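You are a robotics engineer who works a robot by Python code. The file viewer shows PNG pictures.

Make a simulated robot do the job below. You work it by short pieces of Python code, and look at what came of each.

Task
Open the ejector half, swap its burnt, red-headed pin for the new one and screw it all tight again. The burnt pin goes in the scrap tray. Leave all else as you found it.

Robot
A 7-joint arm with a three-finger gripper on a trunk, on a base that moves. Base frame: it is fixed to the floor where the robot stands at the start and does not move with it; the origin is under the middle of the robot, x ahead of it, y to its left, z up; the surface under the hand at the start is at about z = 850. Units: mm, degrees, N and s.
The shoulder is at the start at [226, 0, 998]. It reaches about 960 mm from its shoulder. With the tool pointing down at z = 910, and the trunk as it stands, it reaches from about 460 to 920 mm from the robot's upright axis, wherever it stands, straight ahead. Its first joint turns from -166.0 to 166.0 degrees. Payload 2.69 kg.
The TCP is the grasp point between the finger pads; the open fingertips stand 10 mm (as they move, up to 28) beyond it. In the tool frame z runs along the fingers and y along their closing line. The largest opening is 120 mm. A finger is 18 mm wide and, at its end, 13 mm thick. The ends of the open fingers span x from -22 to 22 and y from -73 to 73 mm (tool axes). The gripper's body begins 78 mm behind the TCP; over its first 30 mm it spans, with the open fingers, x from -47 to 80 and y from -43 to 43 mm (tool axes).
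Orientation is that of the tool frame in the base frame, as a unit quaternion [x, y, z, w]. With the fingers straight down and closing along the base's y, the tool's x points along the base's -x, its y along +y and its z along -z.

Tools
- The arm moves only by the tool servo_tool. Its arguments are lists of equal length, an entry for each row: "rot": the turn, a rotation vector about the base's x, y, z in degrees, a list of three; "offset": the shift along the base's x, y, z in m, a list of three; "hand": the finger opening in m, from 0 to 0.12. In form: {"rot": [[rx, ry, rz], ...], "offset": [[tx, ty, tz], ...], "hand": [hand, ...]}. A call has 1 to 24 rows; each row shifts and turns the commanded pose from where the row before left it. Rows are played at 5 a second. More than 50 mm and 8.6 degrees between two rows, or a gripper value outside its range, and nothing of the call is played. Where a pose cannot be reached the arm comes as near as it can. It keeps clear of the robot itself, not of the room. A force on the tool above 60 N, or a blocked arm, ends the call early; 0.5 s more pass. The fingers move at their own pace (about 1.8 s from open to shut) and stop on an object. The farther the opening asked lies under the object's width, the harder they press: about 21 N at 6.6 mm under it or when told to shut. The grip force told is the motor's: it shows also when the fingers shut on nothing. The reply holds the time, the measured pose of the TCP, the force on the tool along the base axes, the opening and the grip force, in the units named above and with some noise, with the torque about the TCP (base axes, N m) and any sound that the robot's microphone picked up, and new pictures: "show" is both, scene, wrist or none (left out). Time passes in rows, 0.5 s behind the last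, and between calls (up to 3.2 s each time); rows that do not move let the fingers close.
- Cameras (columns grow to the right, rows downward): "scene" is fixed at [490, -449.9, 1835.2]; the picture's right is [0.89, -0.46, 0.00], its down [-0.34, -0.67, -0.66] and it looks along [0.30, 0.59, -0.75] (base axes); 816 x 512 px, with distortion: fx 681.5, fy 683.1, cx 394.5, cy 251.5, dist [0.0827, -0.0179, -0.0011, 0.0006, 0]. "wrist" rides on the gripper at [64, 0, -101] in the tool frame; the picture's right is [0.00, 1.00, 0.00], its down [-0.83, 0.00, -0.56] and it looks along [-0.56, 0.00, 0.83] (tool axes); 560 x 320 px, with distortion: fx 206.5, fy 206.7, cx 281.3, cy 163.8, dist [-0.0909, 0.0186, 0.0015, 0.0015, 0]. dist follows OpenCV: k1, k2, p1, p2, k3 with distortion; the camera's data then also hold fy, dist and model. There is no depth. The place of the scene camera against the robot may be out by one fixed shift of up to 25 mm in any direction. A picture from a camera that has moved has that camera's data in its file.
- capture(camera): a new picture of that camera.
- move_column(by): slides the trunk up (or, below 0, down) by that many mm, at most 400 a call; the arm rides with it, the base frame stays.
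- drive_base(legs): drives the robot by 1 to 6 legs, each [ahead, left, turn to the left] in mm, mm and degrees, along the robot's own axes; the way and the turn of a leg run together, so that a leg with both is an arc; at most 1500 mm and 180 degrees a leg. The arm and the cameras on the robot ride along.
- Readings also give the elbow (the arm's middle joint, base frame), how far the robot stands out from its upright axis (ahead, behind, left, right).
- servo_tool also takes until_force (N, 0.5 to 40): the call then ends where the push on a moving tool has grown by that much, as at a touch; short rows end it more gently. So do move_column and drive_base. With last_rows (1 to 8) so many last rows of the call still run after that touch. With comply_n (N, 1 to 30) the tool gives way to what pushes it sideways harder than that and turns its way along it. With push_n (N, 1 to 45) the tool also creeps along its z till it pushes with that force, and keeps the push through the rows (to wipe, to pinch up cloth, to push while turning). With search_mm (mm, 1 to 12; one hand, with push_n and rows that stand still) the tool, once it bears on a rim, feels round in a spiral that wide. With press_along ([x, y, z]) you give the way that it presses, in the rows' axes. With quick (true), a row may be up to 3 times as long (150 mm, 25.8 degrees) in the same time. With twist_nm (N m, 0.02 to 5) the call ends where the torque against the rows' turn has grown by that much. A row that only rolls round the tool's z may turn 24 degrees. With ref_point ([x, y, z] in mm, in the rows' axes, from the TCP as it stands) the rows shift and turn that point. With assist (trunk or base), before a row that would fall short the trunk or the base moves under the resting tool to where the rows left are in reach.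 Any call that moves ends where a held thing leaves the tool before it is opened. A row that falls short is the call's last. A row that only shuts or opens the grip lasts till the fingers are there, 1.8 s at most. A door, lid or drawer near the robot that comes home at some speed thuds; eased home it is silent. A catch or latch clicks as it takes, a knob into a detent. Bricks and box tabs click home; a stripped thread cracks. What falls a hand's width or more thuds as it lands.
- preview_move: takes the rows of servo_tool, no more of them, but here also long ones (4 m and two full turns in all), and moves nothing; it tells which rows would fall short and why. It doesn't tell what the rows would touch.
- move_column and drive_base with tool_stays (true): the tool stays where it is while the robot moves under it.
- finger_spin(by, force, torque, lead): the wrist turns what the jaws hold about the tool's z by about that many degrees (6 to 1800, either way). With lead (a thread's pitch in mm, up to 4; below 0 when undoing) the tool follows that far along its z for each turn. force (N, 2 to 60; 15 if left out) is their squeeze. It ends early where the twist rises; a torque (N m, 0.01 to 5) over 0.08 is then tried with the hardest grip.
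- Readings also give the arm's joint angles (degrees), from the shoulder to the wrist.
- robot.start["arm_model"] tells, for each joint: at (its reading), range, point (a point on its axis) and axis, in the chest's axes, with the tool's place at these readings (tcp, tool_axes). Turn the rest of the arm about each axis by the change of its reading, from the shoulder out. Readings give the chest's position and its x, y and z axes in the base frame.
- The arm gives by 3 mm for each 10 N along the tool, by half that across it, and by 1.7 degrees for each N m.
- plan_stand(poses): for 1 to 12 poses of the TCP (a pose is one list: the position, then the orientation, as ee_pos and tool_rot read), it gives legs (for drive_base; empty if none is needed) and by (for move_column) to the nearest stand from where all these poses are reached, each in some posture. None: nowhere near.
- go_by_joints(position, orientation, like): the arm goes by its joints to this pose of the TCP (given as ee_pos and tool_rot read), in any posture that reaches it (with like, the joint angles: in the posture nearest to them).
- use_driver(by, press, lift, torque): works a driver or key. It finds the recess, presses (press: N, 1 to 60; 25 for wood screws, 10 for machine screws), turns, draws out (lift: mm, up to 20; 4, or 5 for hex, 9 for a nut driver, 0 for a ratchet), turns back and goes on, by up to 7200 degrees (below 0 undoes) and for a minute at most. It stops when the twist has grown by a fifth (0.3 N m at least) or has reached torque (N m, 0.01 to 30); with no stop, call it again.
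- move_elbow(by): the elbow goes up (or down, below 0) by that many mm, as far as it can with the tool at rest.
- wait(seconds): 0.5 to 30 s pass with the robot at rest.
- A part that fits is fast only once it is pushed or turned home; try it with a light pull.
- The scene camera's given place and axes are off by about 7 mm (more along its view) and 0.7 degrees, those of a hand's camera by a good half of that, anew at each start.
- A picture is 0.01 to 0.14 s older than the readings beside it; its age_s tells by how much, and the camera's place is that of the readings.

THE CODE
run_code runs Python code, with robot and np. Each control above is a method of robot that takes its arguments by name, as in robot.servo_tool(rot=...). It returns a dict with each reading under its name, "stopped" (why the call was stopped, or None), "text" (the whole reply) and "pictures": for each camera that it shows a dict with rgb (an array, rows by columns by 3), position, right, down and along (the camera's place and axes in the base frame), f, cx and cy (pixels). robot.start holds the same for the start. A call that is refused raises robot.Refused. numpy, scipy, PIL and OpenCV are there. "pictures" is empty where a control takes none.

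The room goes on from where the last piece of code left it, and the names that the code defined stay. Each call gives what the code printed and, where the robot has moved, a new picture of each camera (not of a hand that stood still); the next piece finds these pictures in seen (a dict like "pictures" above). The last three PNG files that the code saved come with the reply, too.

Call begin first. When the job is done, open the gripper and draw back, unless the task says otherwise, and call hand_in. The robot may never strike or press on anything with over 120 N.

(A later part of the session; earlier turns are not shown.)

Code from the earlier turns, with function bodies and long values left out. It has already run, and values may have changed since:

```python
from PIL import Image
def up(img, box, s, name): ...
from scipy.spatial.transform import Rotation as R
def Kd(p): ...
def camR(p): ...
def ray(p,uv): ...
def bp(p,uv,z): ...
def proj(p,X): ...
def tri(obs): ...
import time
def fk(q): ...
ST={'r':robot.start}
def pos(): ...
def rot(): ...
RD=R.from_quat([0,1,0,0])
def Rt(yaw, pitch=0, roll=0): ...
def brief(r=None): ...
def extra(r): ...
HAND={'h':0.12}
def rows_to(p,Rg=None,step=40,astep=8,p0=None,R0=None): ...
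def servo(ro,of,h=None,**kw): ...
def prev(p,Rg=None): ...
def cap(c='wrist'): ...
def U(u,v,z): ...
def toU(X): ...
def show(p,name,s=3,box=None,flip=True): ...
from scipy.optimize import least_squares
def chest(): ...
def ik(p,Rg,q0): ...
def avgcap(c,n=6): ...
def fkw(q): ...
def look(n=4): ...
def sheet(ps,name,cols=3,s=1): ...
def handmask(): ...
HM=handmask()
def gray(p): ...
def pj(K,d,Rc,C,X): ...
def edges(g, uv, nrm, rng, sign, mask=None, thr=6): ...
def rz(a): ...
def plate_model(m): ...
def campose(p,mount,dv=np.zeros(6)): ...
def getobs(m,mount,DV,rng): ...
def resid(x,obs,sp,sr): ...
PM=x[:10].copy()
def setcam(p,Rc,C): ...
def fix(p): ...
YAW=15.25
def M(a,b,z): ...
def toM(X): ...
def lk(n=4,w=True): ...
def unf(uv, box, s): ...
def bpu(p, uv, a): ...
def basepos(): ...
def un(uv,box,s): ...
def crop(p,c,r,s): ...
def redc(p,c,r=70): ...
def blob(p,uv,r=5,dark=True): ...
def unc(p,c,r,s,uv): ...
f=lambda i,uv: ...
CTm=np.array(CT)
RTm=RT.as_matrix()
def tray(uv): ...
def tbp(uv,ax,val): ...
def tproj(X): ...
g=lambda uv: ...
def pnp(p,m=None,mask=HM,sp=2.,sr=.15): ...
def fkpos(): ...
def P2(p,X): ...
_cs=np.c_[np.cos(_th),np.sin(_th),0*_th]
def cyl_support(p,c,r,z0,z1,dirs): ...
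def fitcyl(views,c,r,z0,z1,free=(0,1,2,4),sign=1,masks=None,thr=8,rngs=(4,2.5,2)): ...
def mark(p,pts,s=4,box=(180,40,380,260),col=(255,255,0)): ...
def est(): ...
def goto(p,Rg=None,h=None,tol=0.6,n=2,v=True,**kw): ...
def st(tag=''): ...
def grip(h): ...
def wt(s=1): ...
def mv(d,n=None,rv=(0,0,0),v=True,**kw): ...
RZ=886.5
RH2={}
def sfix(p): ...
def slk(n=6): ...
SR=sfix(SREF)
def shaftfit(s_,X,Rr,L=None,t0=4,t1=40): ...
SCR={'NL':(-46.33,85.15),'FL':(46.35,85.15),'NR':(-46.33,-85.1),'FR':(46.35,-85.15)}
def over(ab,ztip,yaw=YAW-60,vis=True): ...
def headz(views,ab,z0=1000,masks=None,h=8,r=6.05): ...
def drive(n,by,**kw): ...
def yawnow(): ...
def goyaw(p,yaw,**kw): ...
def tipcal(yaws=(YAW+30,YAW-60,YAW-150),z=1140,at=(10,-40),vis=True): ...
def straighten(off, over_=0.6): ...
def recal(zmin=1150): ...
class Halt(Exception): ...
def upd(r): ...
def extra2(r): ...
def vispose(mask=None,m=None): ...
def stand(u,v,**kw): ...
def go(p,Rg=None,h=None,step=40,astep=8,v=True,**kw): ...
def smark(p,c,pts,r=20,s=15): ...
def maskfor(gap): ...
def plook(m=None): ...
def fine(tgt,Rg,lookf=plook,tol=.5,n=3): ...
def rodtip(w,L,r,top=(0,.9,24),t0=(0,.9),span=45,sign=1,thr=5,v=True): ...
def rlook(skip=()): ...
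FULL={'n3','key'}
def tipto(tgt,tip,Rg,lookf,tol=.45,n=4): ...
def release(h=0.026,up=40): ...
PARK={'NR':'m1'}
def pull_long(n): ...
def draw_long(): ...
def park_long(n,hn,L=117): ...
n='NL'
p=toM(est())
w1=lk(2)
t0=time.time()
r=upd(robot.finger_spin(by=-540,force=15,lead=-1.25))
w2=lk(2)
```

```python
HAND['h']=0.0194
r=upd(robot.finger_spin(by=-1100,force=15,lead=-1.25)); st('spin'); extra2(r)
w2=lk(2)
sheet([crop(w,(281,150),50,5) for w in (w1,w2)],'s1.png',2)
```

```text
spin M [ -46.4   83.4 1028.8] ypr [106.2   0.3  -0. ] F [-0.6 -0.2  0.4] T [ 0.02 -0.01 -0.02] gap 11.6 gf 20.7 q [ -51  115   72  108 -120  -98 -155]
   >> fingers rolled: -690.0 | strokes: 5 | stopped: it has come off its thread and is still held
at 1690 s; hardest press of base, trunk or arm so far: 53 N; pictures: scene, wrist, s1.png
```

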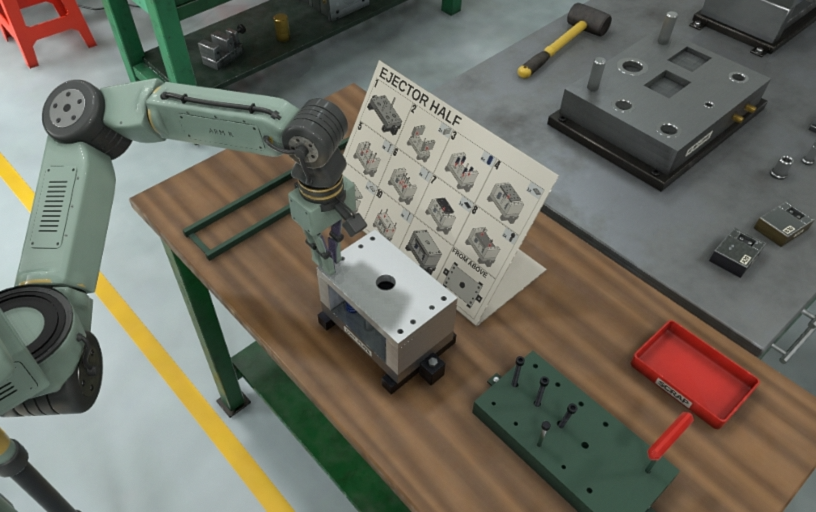

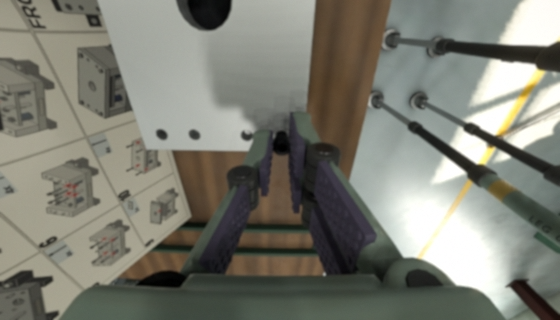

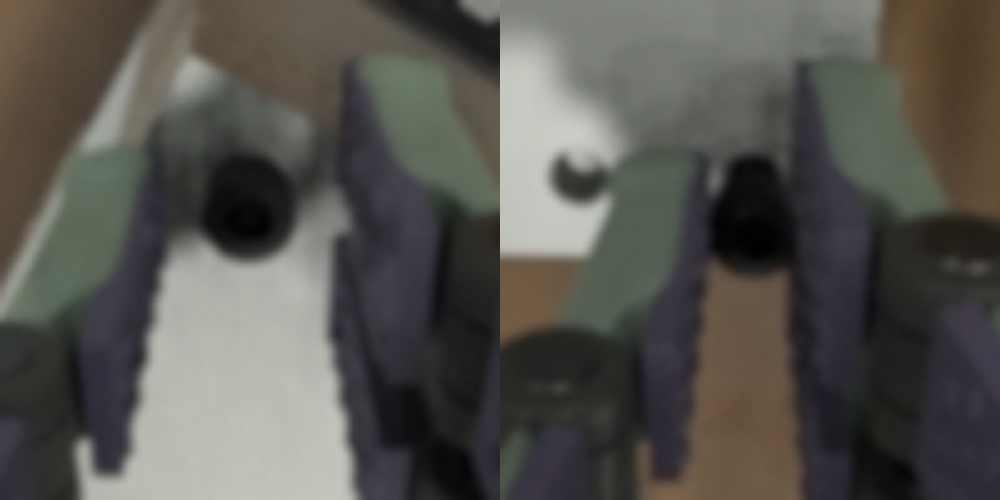

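```python
HAND['h']=0.0
for i in range(2):
    r=mv((0,0,51),20,until_force=8)
    if r['stopped']: raise Halt()
goyaw(M(-30,70,1133),YAW)
park_long('NL','m4',L=118.5)
```

```text
mv M [ -46.    83.6 1078.8] ypr [106.2   0.3  -0. ] F [ 0.4 -0.  -0.3] T [0.02 0.01 0.  ] gap 11.6 gf 21.3 q [ -50  118   68  103 -123 -102 -153]
mv M [ -46.3   82.9 1128.7] ypr [106.3   0.3   0. ] F [ 0.4 -0.1 -0.9] T [ 0.    0.   -0.04] gap 11.6 gf 21.3 q [ -49  122   65   96 -126 -107 -151]
go M [ -30.    70.3 1134.3] ypr [15.2  0.   0. ] F [0.2 0.7 0.3] T [ 0.03 -0.02  0.  ] gap 11.6 gf 21.0 q [ -40  115   61   92 -118 -115  -64]
  rod tip [-0.52  0.62  3.42] n 24 7 res 0.05
base [ 193. -189.] M [  97.  -332.9 1134.6] ypr [15.5  0.1 -0.1] F [-0.9  0.2 -1. ] T [-0.03 -0.02  0.01] gap 11.6 gf 20.9 q [ -20  117   70   74 -113 -114  -64]
  tip err [-0.03  0.31 -0.58] [-0.2  -0.18 -0.13] tries 0
mv M [  68.7 -363.1 1000.4] ypr [15.5  0.1  0.1] F [-0.4  0.6 -0.6] T [-0.03  0.02 -0.02] gap 11.6 gf 20.7 q [ -23  107   76   94 -108 -103  -75]
mv M [  69.8 -362.   978. ] ypr [15.4  0.1  0.2] F [ 0.6 -0.5 -0.2] T [-0.02  0.03 -0.02] gap 11.6 gf 20.8 q [ -24  106   78   95 -107 -101  -75]
   >> stopped in row 21: the force on the tool changed by as much as was asked; 
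tip z 859.4692825651298
grip M [  69.8 -362.   977.9] ypr [15.4  0.1  0.2] F [-0.3 -0.   0. ] T [ 0.02  0.01 -0.03] gap 25.5 gf 0.1 q [ -24  106   78   95 -107 -101  -75]
   >> mean force: [0.17, -0.13, 0.1]
mv M [  68.5 -361.3 1018. ] ypr [15.4  0.1  0.2] F [0.8 0.5 0.6] T [0.   0.   0.02] gap 25.5 gf 0.0 q [ -23  108   75   92 -109 -104  -74]
at 1719 s; hardest press of base, trunk or arm so far: 53 N; pictures: scene, wrist
```

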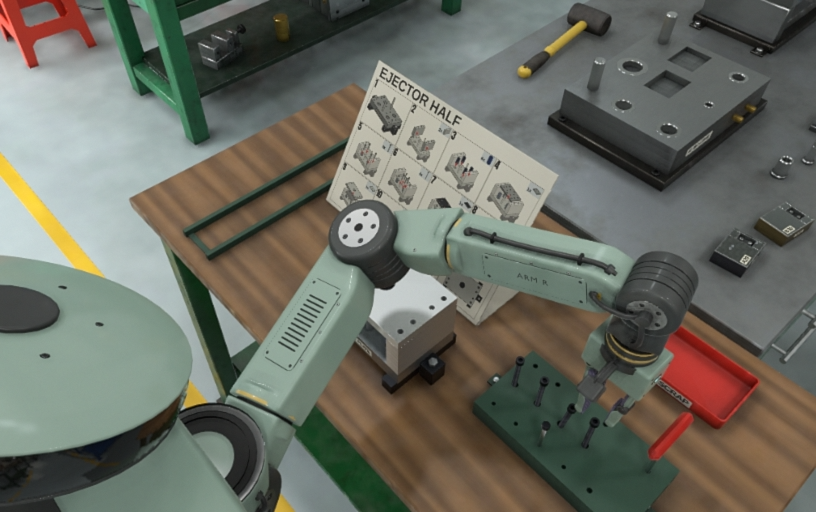

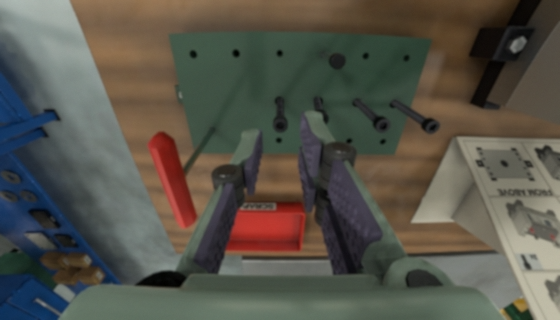

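```python
p=toM(est()); go(M(p[0],p[1],1080),Rt(YAW),0.12,v=False); go(M(-20,-150,1080),Rt(YAW),v=False)
stand(130,250)
FV=[]
for (a,b,z,yaw) in [(-60,330,1040,YAW),(-40,440,1040,YAW),(40,430,1040,YAW),(-20,430,1020,YAW-90)]:
    goyaw(M(a,b,z),yaw); FV.append(lk())
sheet(FV,'s1.png',2)
```

```text
base [129. 250.] M [ -85.9  290.  1080.9] ypr [15.9 -0.1  0.1] F [ 0.3  0.1 -0.9] T [0.04 0.02 0.03] gap 118.9 gf 0.0 q [ -61  111   58  112 -124 -109  -64]
go M [ -59.8  329.9 1039.5] ypr [15.4  0.  -0.1] F [ 0.   0.1 -0.4] T [ 0.03  0.   -0.02] gap 118.9 gf 0.1 q [ -66  109   64  113 -119 -105  -56]
go M [ -39.2  440.1 1041.1] ypr [15.4  0.  -0.1] F [0.2 0.3 0. ] T [0.01 0.04 0.  ] gap 118.9 gf 0.1 q [ -75  108   66  105 -115 -107  -38]
go M [  39.3  430.2 1037.2] ypr [14.9  0.2 -0.1] F [ 0.7 -0.2 -0.3] T [-0.01 -0.01 -0.01] gap 118.9 gf 0.1 q [ -63  109   72   90 -110 -107  -33]
go M [ -17.4  430.5 1021.5] ypr [-74.9  -0.2  -0. ] F [-0.7 -0.5  0.4] T [-0.03  0.04  0.03] gap 118.9 gf 0.2 q [ -71  106   69  104 -112 -106   52]
at 1734 s; hardest press of base, trunk or arm so far: 53 N; pictures: scene, wrist, s1.png
```

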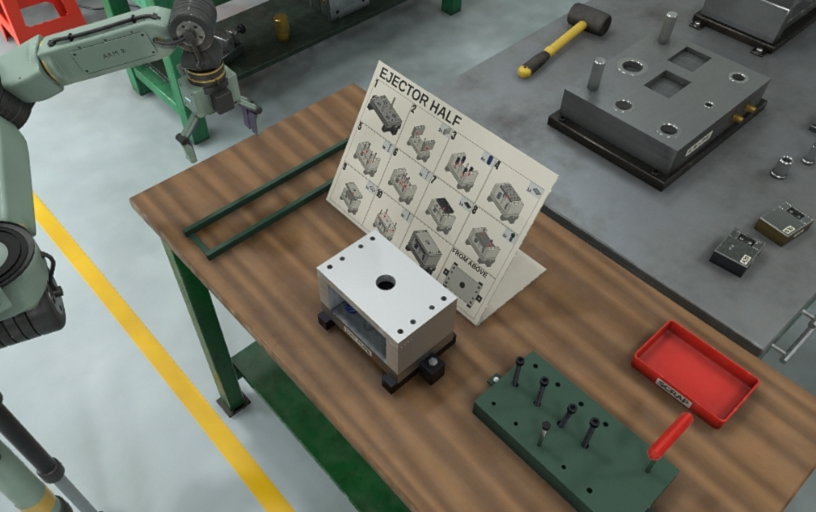

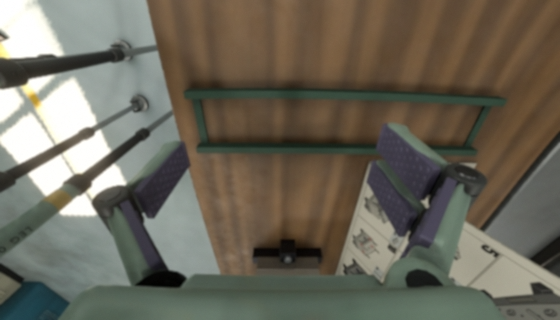

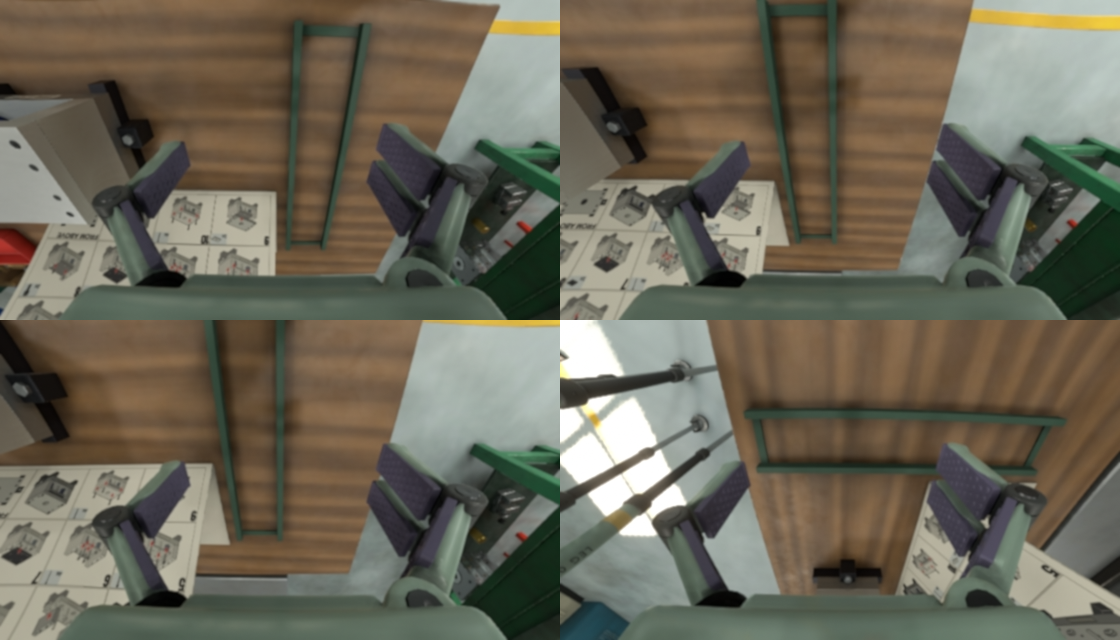

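```python
sheet([crop(FV[0],(330,40),50,6),crop(FV[3],(205,120),50,6),crop(FV[0],(305,235),50,6),crop(FV[3],(470,125),50,6)],'s1.png',2)
for n,o in [('nearR',[(FV[0],(299,23)),(FV[3],(199,148)),(SR,(208,255))]),('nearL',[(FV[0],(367,26)),(FV[3],(186,94)),(SR,(185,232))]),('farR',[(FV[0],(289,249)),(FV[3],(477,151)),(FV[2],(239,220))]),('farL',[(FV[0],(323,250)),(FV[3],(505,102)),(FV[2],(280,220))]),('boardBL',[(FV[0],(276,192)),(FV[3],(371,162)),(FV[2],(211,144)),(SR,(326,199))]),('tablecorner',[(FV[0],(499,6)),(SR,(130,198))])]:
    X,e=tri(o); print(n,toM(X),e)
```

```text
nearR [-137.65  350.54  862.66] [array([0.3, 1. ]), array([-0.2,  0.3]), array([-0.3,  0.3])]
nearL [-138.14  430.45  863.54] [array([-0.1,  0.1]), array([0., 0.]), array([-0.1, -0. ])]
farR [290.9  350.45 863.1 ] [array([-0.5,  0.5]), array([-1.4,  0.3]), array([1.1, 0.2])]
farL [290.77 429.89 864.04] [array([ 0.2, -0.2]), array([-0.7, -0.1]), array([-0.2,  0.6])]
boardBL [123.86 323.48 857.87] [array([0.4, 0.6]), array([-1.4,  0.9]), array([1.2, 0.9]), array([0.1, 0.6])]
tablecorner [-168.28  591.15  856.67] [array([ 1.4, -0.5]), array([0.5, 0.4])]
at 1734 s; hardest press of base, trunk or arm so far: 53 N; pictures: s1.png
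```

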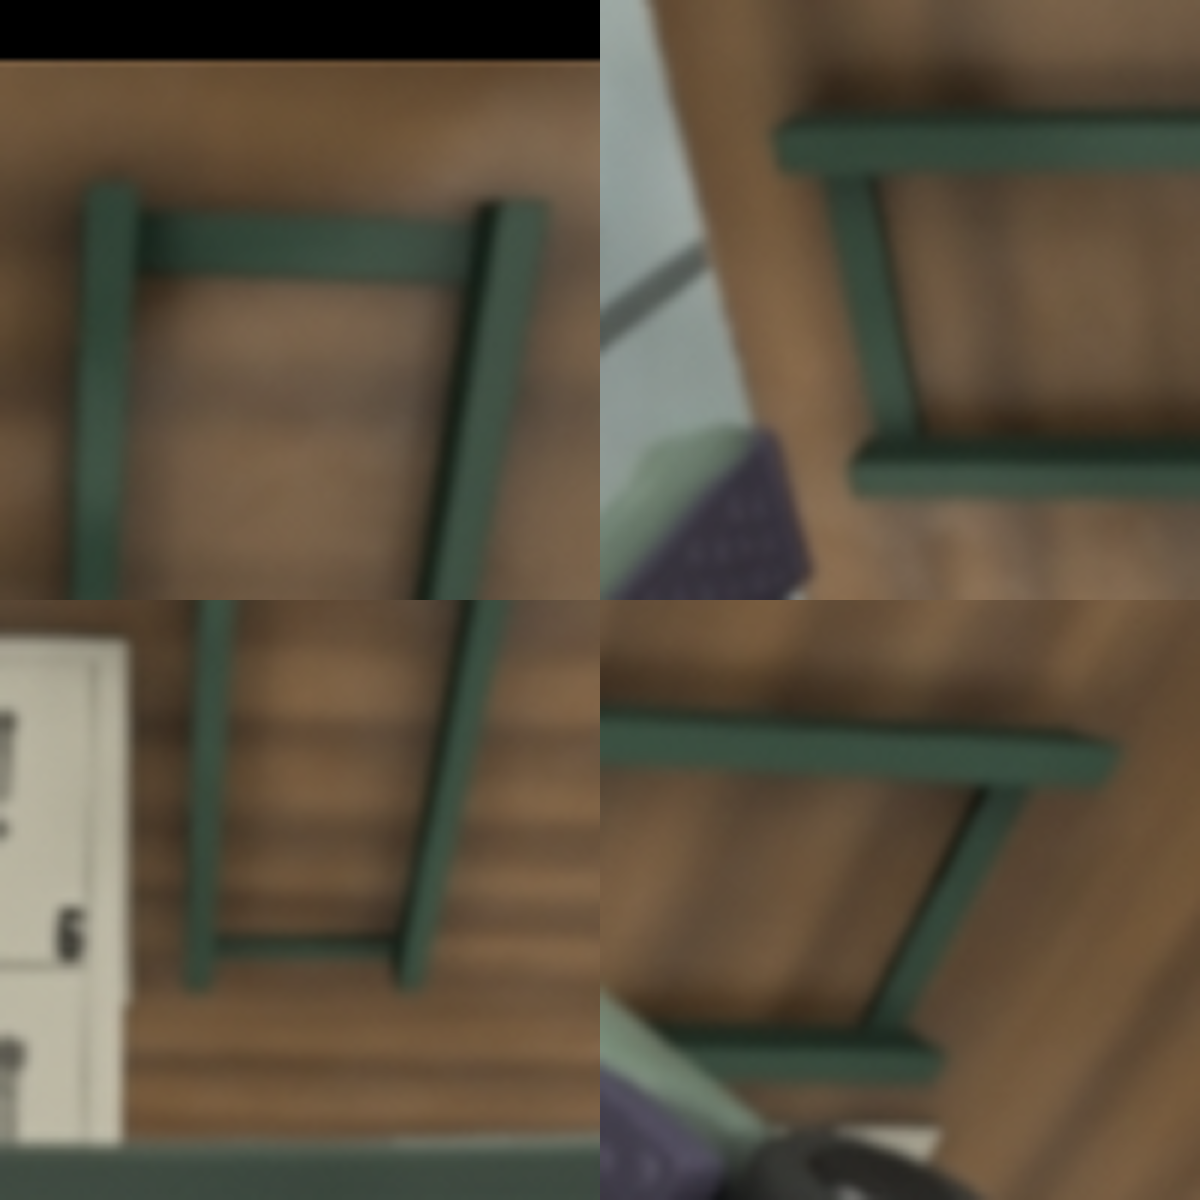

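```python
s_=slk(8); SOPEN0=s_
def plateholes(s_,z=991.45,c=(0,0)):
    out=[]
    for a in (-46.35,-20.1,20.1,46.35):
        for b in (-85.1,85.1):
            b_=blob(s_,P2(s_,M(a+c[0],b+c[1],z))[0],4)
            if b_ is not None: out.append(np.r_[a,b,toM(bp(s_,b_,z))[:2]-[a+c[0],b+c[1]]])
    return np.array(out)
print(plateholes(s_)); print(plateholes(SR)[2:6])
go(M(-20,330,1070),Rt(YAW-90),0.06,v=False)
stand(130,170)
go(M(38,0,1070),Rt(YAW-90))
wc,Xv,Rv,mk=fine(M(37.6,0,1030),Rt(YAW-90))
Image.fromarray(mark(wc,P2(wc,[M(0,0,991.4)+16*c for c in _cs[::6]]),3,(130,20,430,280))).save('s1.png')
```

```text
[[-46.35 -85.1    0.12   0.15]
 [-46.35  85.1    0.34  -0.15]
 [-20.1  -85.1   -0.09   0.25]
 [-20.1   85.1    0.2   -0.14]
 [ 20.1  -85.1   -0.17   0.36]
 [ 20.1   85.1    0.07   0.2 ]
 [ 46.35 -85.1   -0.48   0.41]
 [ 46.35  85.1   -0.18   0.31]]
[[-20.1  -85.1   -0.08   0.18]
 [-20.1   85.1    0.24  -0.19]
 [ 20.1  -85.1   -0.17   0.26]
 [ 20.1   85.1    0.06   0.19]]
base [131. 171.] M [ -20.1  251.2 1069.2] ypr [-74.8   0.2   0. ] F [ 0.8 -0.1 -0.9] T [ 0.02 -0.01 -0.02] gap 59.8 gf 0.1 q [ -61  113   66  102 -119 -106   40]
go M [  39.3    0.5 1067.9] ypr [-74.6   0.3  -0. ] F [-0.1  0.3 -0.2] T [ 0.01  0.02 -0.03] gap 59.8 gf 0.1 q [ -19  116   78   79 -114 -105   24]
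  fine err [ 0.14  0.21 -0.23] [-0.15  0.04 -0.1 ]
at 1742 s; hardest press of base, trunk or arm so far: 53 N; pictures: scene, wrist, s1.png
```

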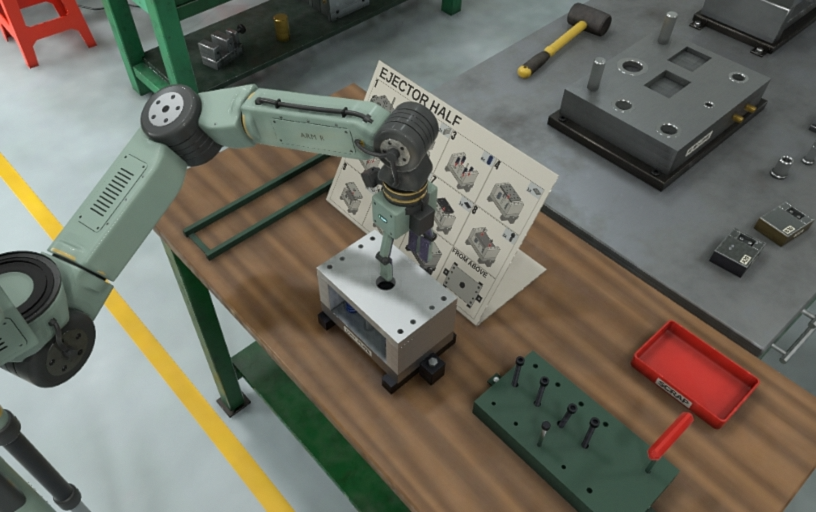

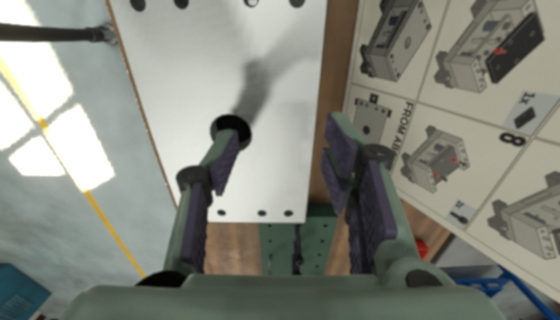

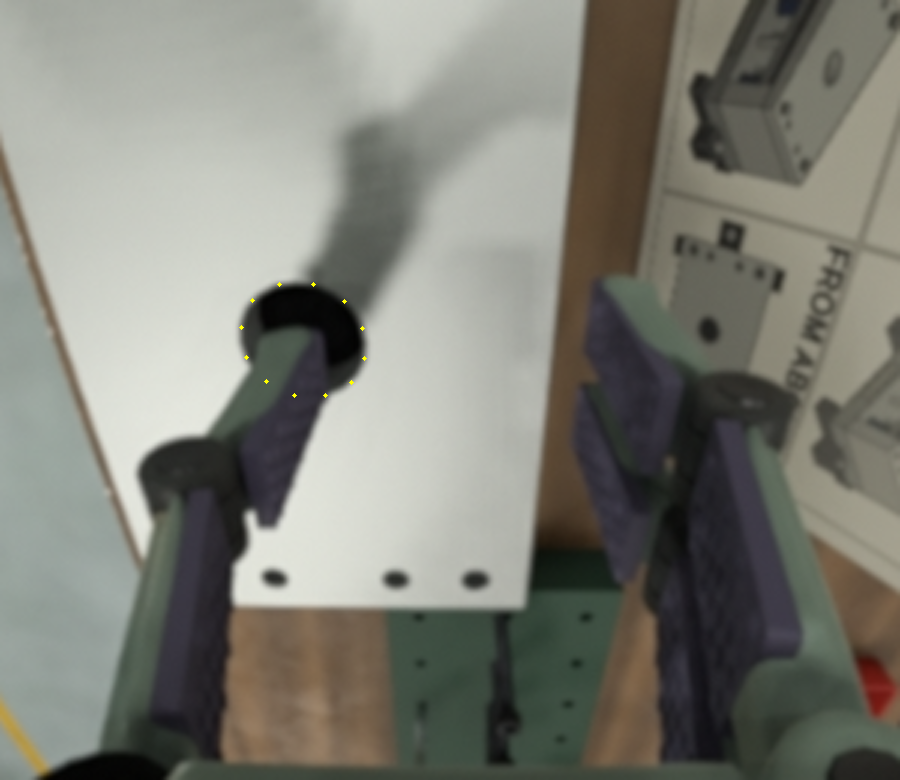

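```python
r=mv((0,0,-32),16,until_force=4)
if r['stopped']: raise Halt()
wc0,Xv0,Rv0,mk=plook(); print(toM(Xv0))
grip(0.0); wt(1)
wc1,Xv1,Rv1,mk=plook(); print(toM(Xv1),(Rv1*RD.inv()).as_euler('ZYX',degrees=True))
for i in range(4):
    r=mv((0,0,1.5),3,v=False); wt(1)
    print(plateholes(slk(3))[:,2:].T)
```

```text
mv M [ 37.   -0.2 997.9] ypr [-74.7   0.2   0. ] F [-0.1 -0.2 -0.6] T [-0.03 -0.04 -0.03] gap 59.8 gf 0.1 q [ -22  111   82   88 -111  -98   21]
[ 36.77   0.51 998.04]
grip M [ 38.8  -0.2 998.6] ypr [-74.6  -0.    0.3] F [6.1 0.8 0.7] T [ 0.17  0.1  -0.06] gap 46.7 gf 21.2 q [ -22  111   82   88 -111  -98   21]
   >> mean force: [5.22, 3.21, 0.26]
wait M [ 38.8  -0.3 998.6] ypr [-74.6  -0.    0.3] F [6.3 1.2 1.1] T [ 0.14  0.09 -0.07] gap 46.7 gf 20.3 q [ -22  111   82   88 -111  -98   21]
   >> mean force: [5.29, 2.49, 0.63]
[ 39.46   0.2  998.11] [-74.61  -0.04   0.11]
wait M [ 38.8   0.1 998.5] ypr [-74.6  -0.1   0.2] F [ 4.2  0.8 -0.9] T [-0.1  -0.17 -0.07] gap 46.7 gf 20.8 q [ -22  111   82   88 -111  -98   21]
   >> mean force: [4.52, 1.92, -1.1]
[[-0.32 -0.19 -0.61 -0.74 -0.91 -0.93 -1.09 -0.17]
 [ 0.23  0.01  0.23 -0.09  0.34 -0.02  0.4   0.46]]
wait M [ 39.    0.4 999. ] ypr [-74.5  -0.3   0.1] F [ 3.3 -0.3 -2.4] T [-0.08 -0.13 -0.05] gap 46.7 gf 21.0 q [ -22  111   82   88 -111  -98   21]
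   >> mean force: [3.21, 0.39, -3.45]
[[-0.32 -0.14 -0.6  -0.75 -0.94 -0.98 -1.1  -0.3 ]
 [ 0.24  0.06  0.24 -0.07  0.36 -0.04  0.43  0.44]]
wait M [ 39.1   0.4 998.9] ypr [-74.5  -0.3   0.1] F [ 4.3  0.9 -4.9] T [-0.13 -0.16 -0.03] gap 46.7 gf 20.9 q [ -22  111   82   88 -111  -98   21]
   >> mean force: [4.14, 1.98, -4.54]
[[-0.33 -0.13 -0.61 -0.76 -0.91 -1.06 -1.08 -0.37]
 [ 0.23  0.07  0.22 -0.09  0.34 -0.09  0.42  0.43]]
wait M [ 39.    0.3 999.2] ypr [-74.5  -0.3   0.1] F [ 4.4  0.9 -6.2] T [-0.03 -0.12 -0.08] gap 46.7 gf 20.9 q [ -22  111   82   88 -111  -98   21]
   >> mean force: [4.19, 2.19, -7.19]
[[-0.33 -0.14 -0.61 -0.74 -0.92 -1.02 -0.99 -0.3 ]
 [ 0.23  0.03  0.25 -0.07  0.39 -0.07  0.31  0.46]]
at 1756 s; hardest press of base, trunk or arm so far: 53 N; pictures: scene, wrist
```

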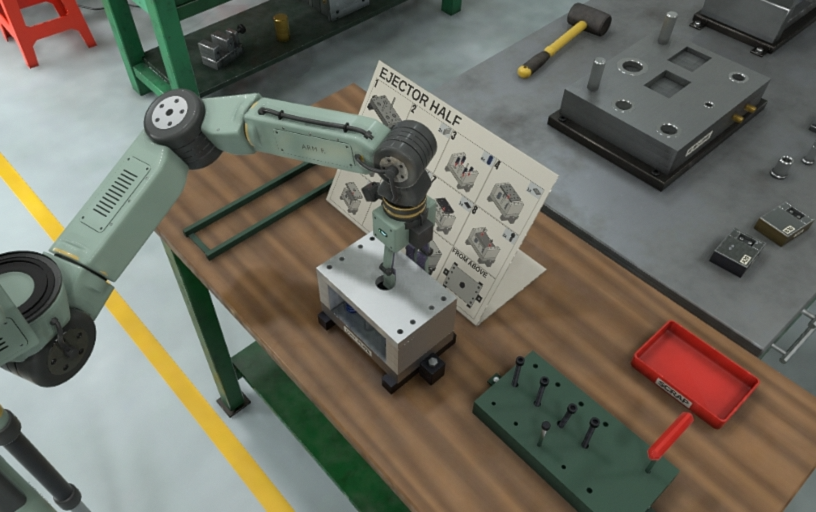

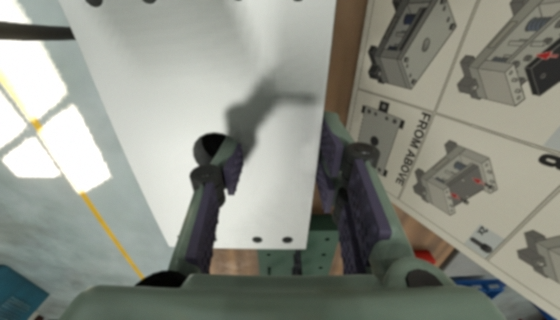

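```python
mv((1.8,0,0),2,v=False); wt(1)
for i in range(4):
    r=mv((0,0,1.5),3,v=False); wt(1)
    print(plateholes(slk(3))[:,2:].T)
```

```text
wait M [  39.    -0.  1000.9] ypr [-74.6   0.    0.3] F [ 0.2  1.9 -9.2] T [-0.09 -0.24 -0.04] gap 46.7 gf 20.6 q [ -22  111   82   88 -110  -98   21]
   >> mean force: [-0.39, 1.79, -8.51]
wait M [  38.5   -0.1 1002. ] ypr [-74.7   0.    0.4] F [-1.1  3.1 -9. ] T [-0.03 -0.25 -0.04] gap 46.7 gf 20.9 q [ -22  111   82   87 -110  -99   21]
   >> mean force: [-1.11, 2.66, -9.48]
[[-0.29  0.22 -0.23  0.06  0.18  0.3   0.54  1.19]
 [-0.12 -0.12  0.22  0.24  0.75  1.04  1.26  1.88]]
wait M [  38.7   -0.2 1003.5] ypr [-74.5   0.3   0.6] F [ 1.   2.7 -9.7] T [ 0.07 -0.42 -0.05] gap 46.7 gf 20.8 q [ -22  111   82   87 -110  -99   21]
   >> mean force: [-0.27, 2.08, -10.92]
[[-0.08  0.66  0.15  0.51  0.86  0.88  1.29  2.2 ]
 [-0.07  0.5   0.41  0.76  1.17  1.67  1.84  3.03]]
wait M [  38.5   -0.1 1003.9] ypr [-74.5   0.2   0.6] F [-0.4  0.6 -9.9] T [ 0.   -0.41  0.02] gap 46.7 gf 20.8 q [ -22  111   81   87 -110  -99   21]
   >> mean force: [0.14, -0.04, -10.47]
[[0.16 0.77 0.48 0.41 1.32 0.85 1.77 2.43]
 [0.41 0.78 1.   0.94 1.9  2.07 2.56 3.47]]
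wait M [  39.2    0.6 1005.8] ypr [-74.5   0.2   0.6] F [ -0.1  -0.5 -10.3] T [ 0.02 -0.43  0.01] gap 46.7 gf 20.7 q [ -22  111   81   87 -110  -99   21]
   >> mean force: [-0.17, -0.2, -10.54]
[[1.04 1.35 1.43 1.56 2.31 2.04 2.8  3.24]
 [1.48 1.96 2.05 2.46 3.   3.54 3.52 4.8 ]]
at 1765 s; hardest press of base, trunk or arm so far: 53 N; pictures: scene, wrist
```

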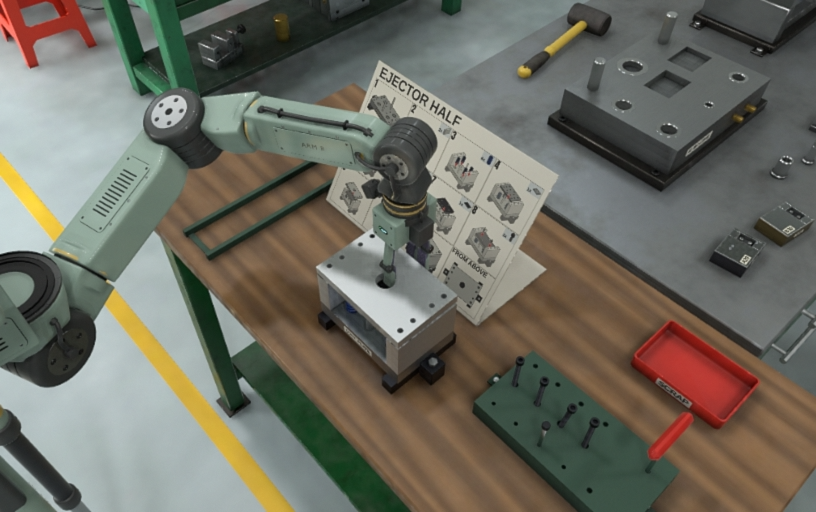

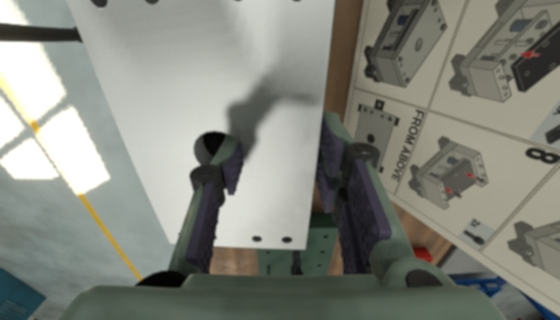

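```python
def clamp_pts():
    P=[];N=[]; a,b=PM[4],PM[5]
    for s in (-1,1):
        for t in np.linspace(-.95,.95,40): P.append([s*a,t*b,0]);N.append([-s,0,0])
        for t in np.linspace(-.9,.9,24): P.append([t*a,s*b,0]);N.append([0,-s,0])
    for th in np.linspace(0,2*np.pi,36,endpoint=False): P.append([PM[6]*np.cos(th),PM[6]*np.sin(th),0]);N.append([np.cos(th),np.sin(th),0])
    for u,r_ in ((-46.35,4.1),(-20.1,4.05),(20.1,4.05),(46.35,4.1)):
        for sv in (-1,1):
            for th in np.linspace(0,2*np.pi,8,endpoint=False): P.append([u+r_*np.cos(th),sv*85.1+r_*np.sin(th),0]);N.append([np.cos(th),np.sin(th),0])
    return np.array(P),np.array(N)
CP,CN=clamp_pts()
def fitpose(p,P,N,Rm,t,mask=None,rngs=(5,3,2,2),sign=1,thr=8,sp=5,sr=3,Z=(0,0,1),ret=False):
    # pose (Rm,t) of a planar edge model in the world frame of picture p
    gg=gray(p); x=np.zeros(6)
    def tr(x): return R.from_rotvec(np.radians(x[3:])).as_matrix()@Rm, t+x[:3]
    for rng in rngs:
        A,b=tr(x); uv=P2(p,P@A.T+b); T=np.cross(N,Z); tt=P2(p,(P+T*.2)@A.T+b)-uv; n=np.c_[tt[:,1],-tt[:,0]]; n/=np.linalg.norm(n,axis=1)[:,None]
        n*=np.sign(np.sum(n*(P2(p,(P+N*.2)@A.T+b)-uv),1))[:,None]
        E,ok=edges(gg,uv,n,rng,sign,mask,thr)
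        def f(y):
            A,b=tr(y); return np.r_[np.sum((P2(p,P[ok]@A.T+b)-E[ok])*n[ok],1)/.3,y[:3]/sp,y[3:]/sr]
        s=least_squares(f,x,loss='cauchy'); x=s.x
    A,b=tr(x)
    if ret: return A,b,E[ok],np.median(np.abs(s.fun))*.3
    return A,b
def toolpic(w): return setcam(w,RTm,CTm)
def held_pose(A0,b0,P=CP,N=CN,**kw):
    w=lk(4); A,b,E,res=fitpose(toolpic(w),P,N,A0,b0,maskfor(ST['r']['finger_gap']),ret=True,**kw)
    Aw=rot().as_matrix()@A; bw=est()+rot().apply(b)
    e=R.from_matrix(rz(YAW).T@Aw).as_rotvec(degrees=True)
    print('  in tool',np.round(b,2),'world',np.round(toM(bw),1),'rot uvz',np.round(e,2),'n',len(E),'res',round(res,2)); return A,b,w,E
A0=Rv1.as_matrix().T@rz(YAW); b0=Rv1.inv().apply(M(0,0,991.45)-Xv1); print(b0)
A1,b1,w,E=held_pose(A0,b0); wt(8); A2,b2,w,E=held_pose(A1,b1)
Image.fromarray(mark(w,E,3,(60,0,400,270))).save('s1.png')
```

```text
[ -0.1  -39.47   6.58]
  in tool [ -0.04 -40.02   8.6 ] world [ -0.7   0.4 996.8] rot uvz [ 0.11 -2.59  0.17] n 85 res 0.08
wait M [  39.2    0.6 1005.8] ypr [-74.5   0.2   0.6] F [ -0.5  -0.2 -10.8] T [-0.07 -0.4   0.07] gap 46.7 gf 20.8 q [ -22  111   81   87 -110  -99   21]
   >> mean force: [-0.14, -0.02, -10.54]
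  in tool [ -0.02 -40.06   8.52] world [ -0.7   0.4 996.8] rot uvz [ 0.2  -2.69  0.19] n 84 res 0.1
at 1774 s; hardest press of base, trunk or arm so far: 53 N; pictures: scene, wrist, s1.png
```

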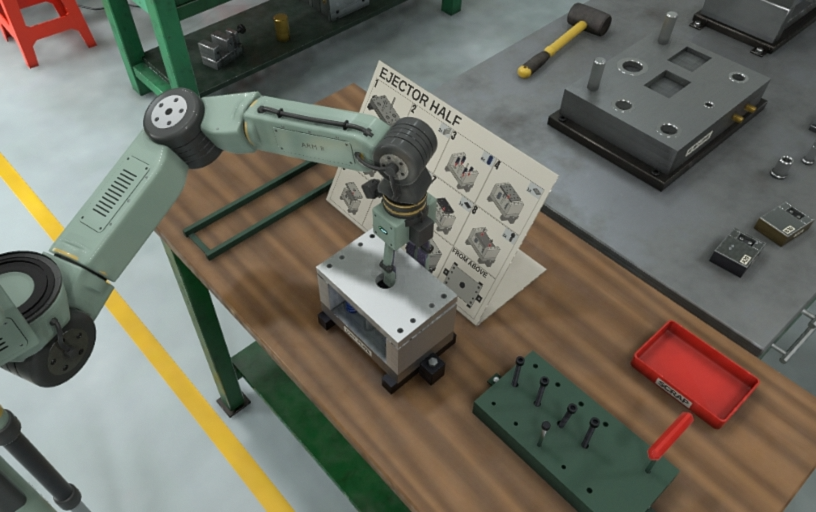

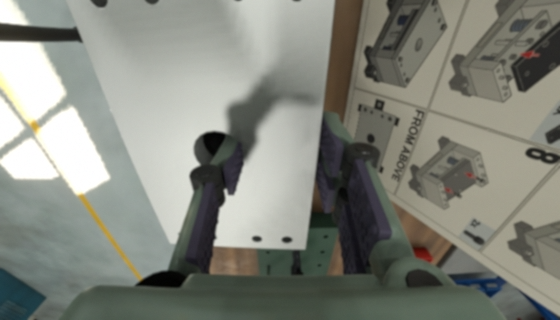

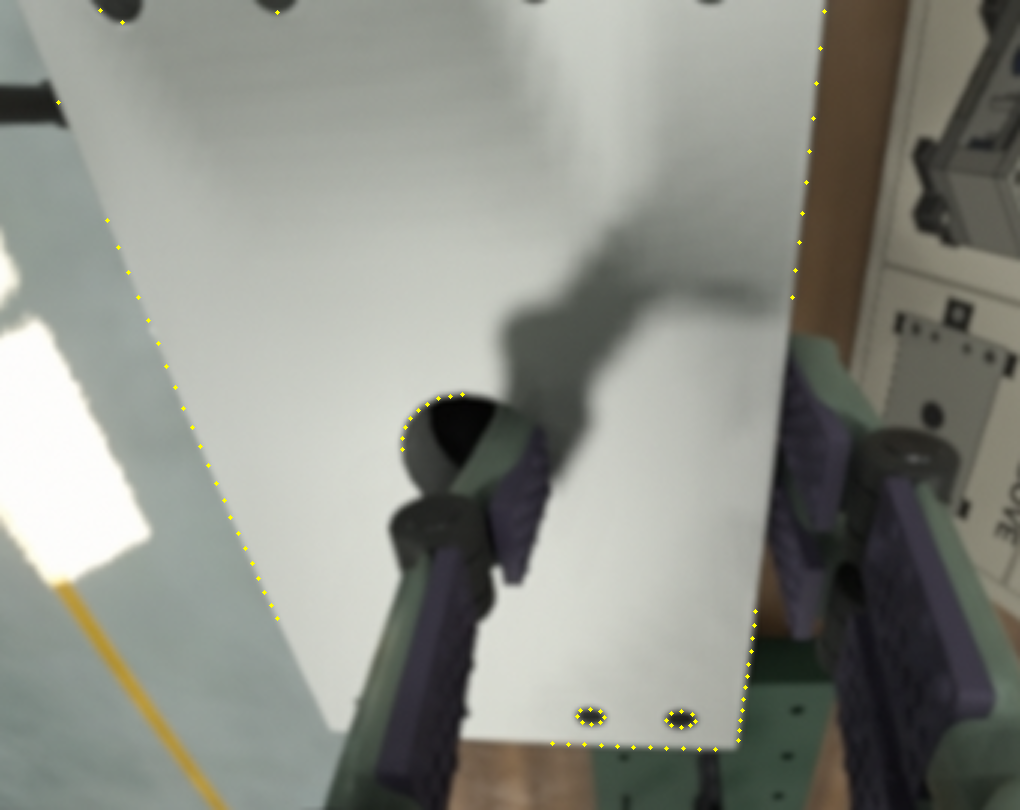

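```python
def toolfor(A,b,c,yaw=YAW):
    Rg=R.from_matrix(rz(yaw)@A.T); return np.array(c)-Rg.apply(b),Rg
p_,Rg=toolfor(A2,b2,M(-.2,0.2,998.5)); print(toM(p_),(Rg*RD.inv()).as_euler('ZYX',degrees=True))
go(p_,Rg,step=1,astep=.6); wt(1)
r=mv((0,0,15),15,until_force=6); wt(1)
if not r['stopped']:
    r=mv((0,0,30),10); wt(1); A2,b2,w,E=held_pose(A2,b2)
```

```text
[  40.14    0.28 1005.55] [-74.67  -0.02  -2.1 ]
go M [  40.6   -0.3 1004.8] ypr [-74.7  -0.2  -1.9] F [  0.4   0.2 -10.5] T [-0.01 -0.4   0.  ] gap 46.7 gf 20.8 q [ -21  112   82   85 -113 -100   23]
wait M [  41.2    0.2 1004.7] ypr [-74.6  -0.3  -2.1] F [-0.1  1.5 -9.3] T [ 0.06 -0.37  0.02] gap 46.7 gf 20.9 q [ -21  112   82   84 -113 -100   23]
   >> mean force: [-0.78, 0.11, -9.91]
mv M [  40.5   -0.8 1023.1] ypr [-74.7  -0.2  -2.9] F [ -0.3  -0.3 -10.6] T [ 0.01 -0.43 -0.01] gap 46.7 gf 21.3 q [ -20  112   81   82 -114 -102   24]
wait M [  40.4   -1.  1023.4] ypr [-74.7  -0.2  -2.9] F [ 0.7  0.3 -9.7] T [-0.03 -0.42  0.01] gap 46.7 gf 21.2 q [ -20  112   81   82 -114 -102   24]
   >> mean force: [0.04, 0.23, -10.42]
mv M [  40.3   -1.  1054.1] ypr [-74.7  -0.2  -2.9] F [  0.4   0.9 -11.2] T [-0.01 -0.41 -0.01] gap 46.7 gf 21.0 q [ -19  114   80   79 -115 -105   25]
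wait M [  40.3   -0.9 1054.2] ypr [-74.7  -0.2  -2.9] F [ 0.1 -0.8 -9.8] T [-0.   -0.39  0.02] gap 46.7 gf 20.6 q [ -19  114   80   79 -115 -105   25]
   >> mean force: [0.01, -0.12, -10.45]
  in tool [  0.11 -40.09   8.61] world [  -0.1   -0.8 1047.6] rot uvz [-0.21  0.73 -0.07] n 83 res 0.07
at 1785 s; hardest press of base, trunk or arm so far: 53 N; pictures: scene, wrist
```

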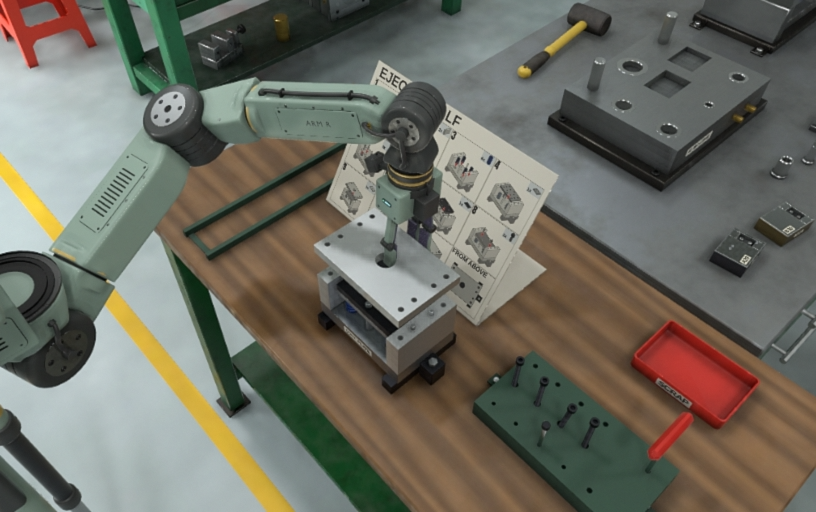

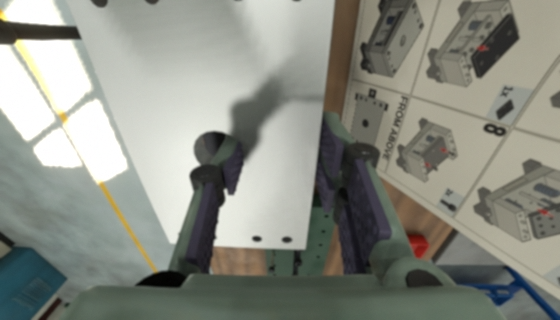

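```python
def smooth(p,Rg=None,vmax=15,**kw):
    d=np.array(p,float)-est(); rv=np.zeros(3) if Rg is None else (Rg*rot().inv()).as_rotvec(degrees=True)
    L=np.linalg.norm(d); nseg=int(np.ceil(L/(vmax*24/1.57)+1e-9)); nseg=max(nseg,1)
    for k in range(nseg):
        n=int(np.clip(np.ceil(max(L/nseg/vmax,np.linalg.norm(rv)/nseg/4)*1.57),3,24)); s=np.diff((1-np.cos(np.linspace(0,np.pi,n+1)))/2)
        r=servo([rv/nseg*a for a in s],[d/nseg/1000*a for a in s],**kw)
        if r['stopped'] or 'out of reach' in r['text']:
            st('SMOOTH STOP'); extra2(r)
            if not kw: raise Halt()
            return r
    st('smooth'); return r
CPL=(-70,390.4)
p_,Rg=toolfor(A2,b2,M(CPL[0],CPL[1],1045)); prev(p_,Rg)
smooth(p_,Rg)
p_,Rg=toolfor(A2,b2,M(CPL[0],CPL[1],905)); prev(p_,Rg)
smooth(p_,Rg,10); wt(1); A2,b2,w,E=held_pose(A2,b2)
```

```text
every row is in reach
smooth M [ -30.8  390.6 1051.6] ypr [-74.8  -0.   -2.3] F [  0.8  -0.3 -10.5] T [ 0.01 -0.39 -0.02] gap 46.7 gf 21.2 q [ -76  110   69   99 -116 -108   59]
every row is in reach
smooth M [-28.5 389.7 912. ] ypr [-74.9  -0.2  -2. ] F [ -0.8   0.6 -10.3] T [-0.   -0.43  0.03] gap 46.7 gf 21.6 q [ -78  101   80  110 -105  -97   56]
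wait M [-28.6 389.8 912.1] ypr [-74.9  -0.2  -2. ] F [  0.7  -0.1 -10.1] T [ 0.01 -0.45 -0.01] gap 46.7 gf 21.4 q [ -78  101   80  110 -105  -97   56]
   >> mean force: [-0.07, -0.06, -10.45]
  in tool [ -0.07 -40.19   8.59] world [-69.1 389.8 904.9] rot uvz [-0.03 -0.24 -0.25] n 70 res 0.13
at 1800 s; hardest press of base, trunk or arm so far: 53 N; pictures: scene, wrist
```

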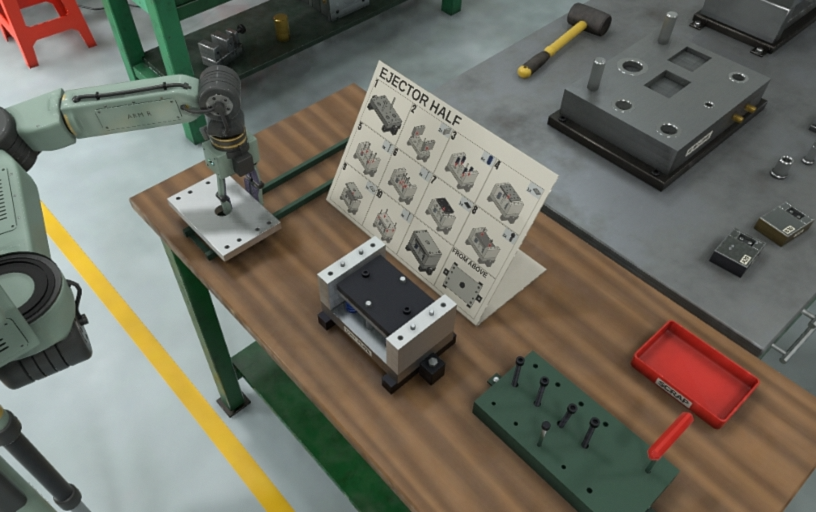

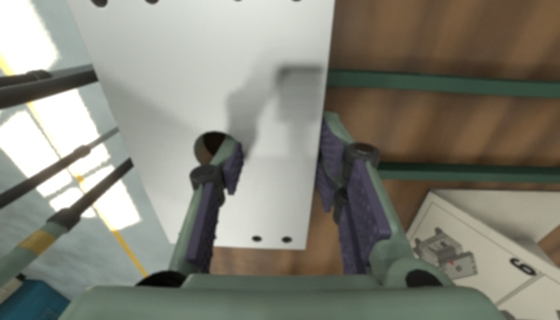

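```python
mv((0,0,-18),9)
r=mv((0,0,-16),24,until_force=6); F=wt(1)
for i in range(6):
    if F[2]>-1.5: break
    mv((0,0,-1.2),2,rv=(0,-.4,0),v=False); F=wt(1)
A3,b3,w,E=held_pose(A2,b2)
```

```text
mv M [-29.3 390.4 893.5] ypr [-74.9  -0.2  -2. ] F [  0.9  -0.4 -10.3] T [ 0.03 -0.45  0.02] gap 46.7 gf 21.3 q [ -78   99   82  111 -103  -96   56]
mv M [-27.7 390.6 891.1] ypr [-74.7   0.1  -1.9] F [-0.9 -0.7 -7.7] T [ 0.1  -0.44  0.01] gap 46.7 gf 21.0 q [ -78   99   82  111 -102  -96   56]
   >> stopped in row 9: the force on the tool changed by as much as was asked; 
wait M [-28.5 390.  891.4] ypr [-74.6   0.1  -1.9] F [-0.9 -0.6 -9.8] T [ 0.01 -0.45 -0.01] gap 46.7 gf 20.8 q [ -78   99   82  111 -102  -96   56]
   >> mean force: [0.22, -0.15, -8.82]
wait M [-28.3 391.4 891.2] ypr [-74.6   0.1  -1.9] F [-0.2  0.6 -6.1] T [ 0.01 -0.52 -0.06] gap 46.7 gf 20.9 q [ -78   99   82  111 -102  -96   56]
   >> mean force: [-0.1, -0.75, -6.04]
wait M [-28.8 391.8 891.5] ypr [-74.7   0.1  -1.5] F [-0.   0.6 -2.1] T [-0.05  0.3   0.  ] gap 46.7 gf 20.9 q [ -78   99   82  111 -102  -96   56]
   >> mean force: [-1.2, -0.3, -2.84]
wait M [-29.2 391.4 891.1] ypr [-74.8   0.2  -1.2] F [ 1.   2.4 -0.1] T [ 0.18 -0.33 -0.04] gap 46.7 gf 20.6 q [ -78   99   82  112 -102  -95   56]
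   >> mean force: [0.79, 2.34, -0.35]
  in tool [  0.   -39.97   8.52] world [-69.3 391.5 883.4] rot uvz [ 0.07 -0.2  -0.2 ] n 88 res 0.07
at 1811 s; hardest press of base, trunk or arm so far: 53 N; pictures: scene, wrist
```

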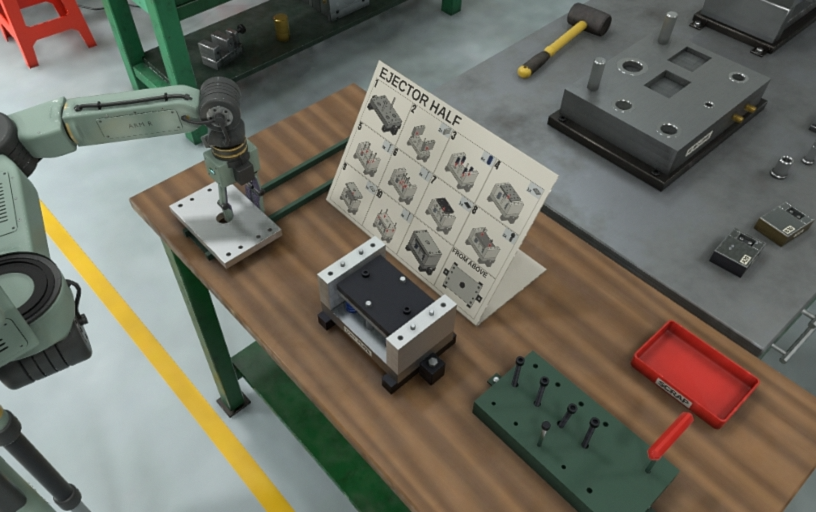

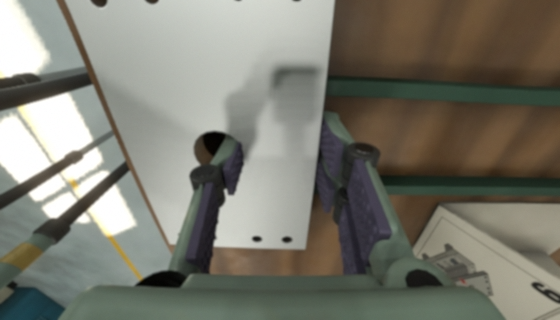

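```python
grip(0.058); r=mv((0,0,35),14,until_force=4)
if r['stopped']: raise Halt()
go(M(-28,390,980),Rt(YAW-90),0.12); w=lk()
A_,b_,E,res=fitpose(w,CP,CN,rz(YAW),M(-69.3,391.5,883.4),HM,ret=True); print(toM(b_),R.from_matrix(rz(YAW).T@A_).as_rotvec(degrees=True),res)
CLAMP_REST=(A_,b_)
go(M(-28,390,1060),v=False); go(M(0,150,1060),v=False)
stand(150,20)
OV=[]
for (a,b,z,yaw) in [(0,0,1040,YAW-90),(0,-40,1025,YAW-90),(0,0,1030,YAW-45),(0,0,1030,YAW),(15,50,1020,YAW),(15,-50,1020,YAW)]:
    goyaw(M(a,b,z),yaw,v=False); OV.append(lk())
for (a,b,z,yaw) in [(0,0,1030,YAW-135),(0,0,1030,YAW-180),(0,40,1020,YAW-180)]:
    goyaw(M(a,b,z),yaw,v=False); OV.append(lk())
sheet(OV,'s1.png',3)
```

```text
grip M [-28.4 390.7 890.5] ypr [-74.8   0.3  -0.7] F [-0.2  0.1 -0.8] T [-0.03 -0.   -0.05] gap 57.3 gf 0.0 q [ -78   98   82  112 -101  -95   55]
   >> mean force: [-0.12, 0.22, -0.33]
mv M [-28.4 391.3 922.5] ypr [-74.8   0.3  -0.7] F [ 0.4 -0.3 -0.4] T [ 0.03  0.   -0.01] gap 57.3 gf 0.0 q [ -78  100   78  110 -104  -98   56]
go M [-27.3 388.1 979.4] ypr [-74.8  -0.3   0.1] F [ 0.3 -0.1 -0.4] T [ 0.02 -0.04 -0.02] gap 120.1 gf 0.0 q [ -78  105   73  107 -110 -101   57]
[-69.14 392.32 883.91] [-0.01 -0.02 -0.22] 0.0858649065164076
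base [146.  22.] M [  17.4    2.2 1060.2] ypr [-74.7  -0.4   0.2] F [-0.  -0.4 -0.5] T [ 0.04 -0.   -0.01] gap 120.1 gf 0.1 q [ -47  116   71   99 -120 -102   30]
at 1840 s; hardest press of base, trunk or arm so far: 53 N; pictures: scene, wrist, s1.png
```

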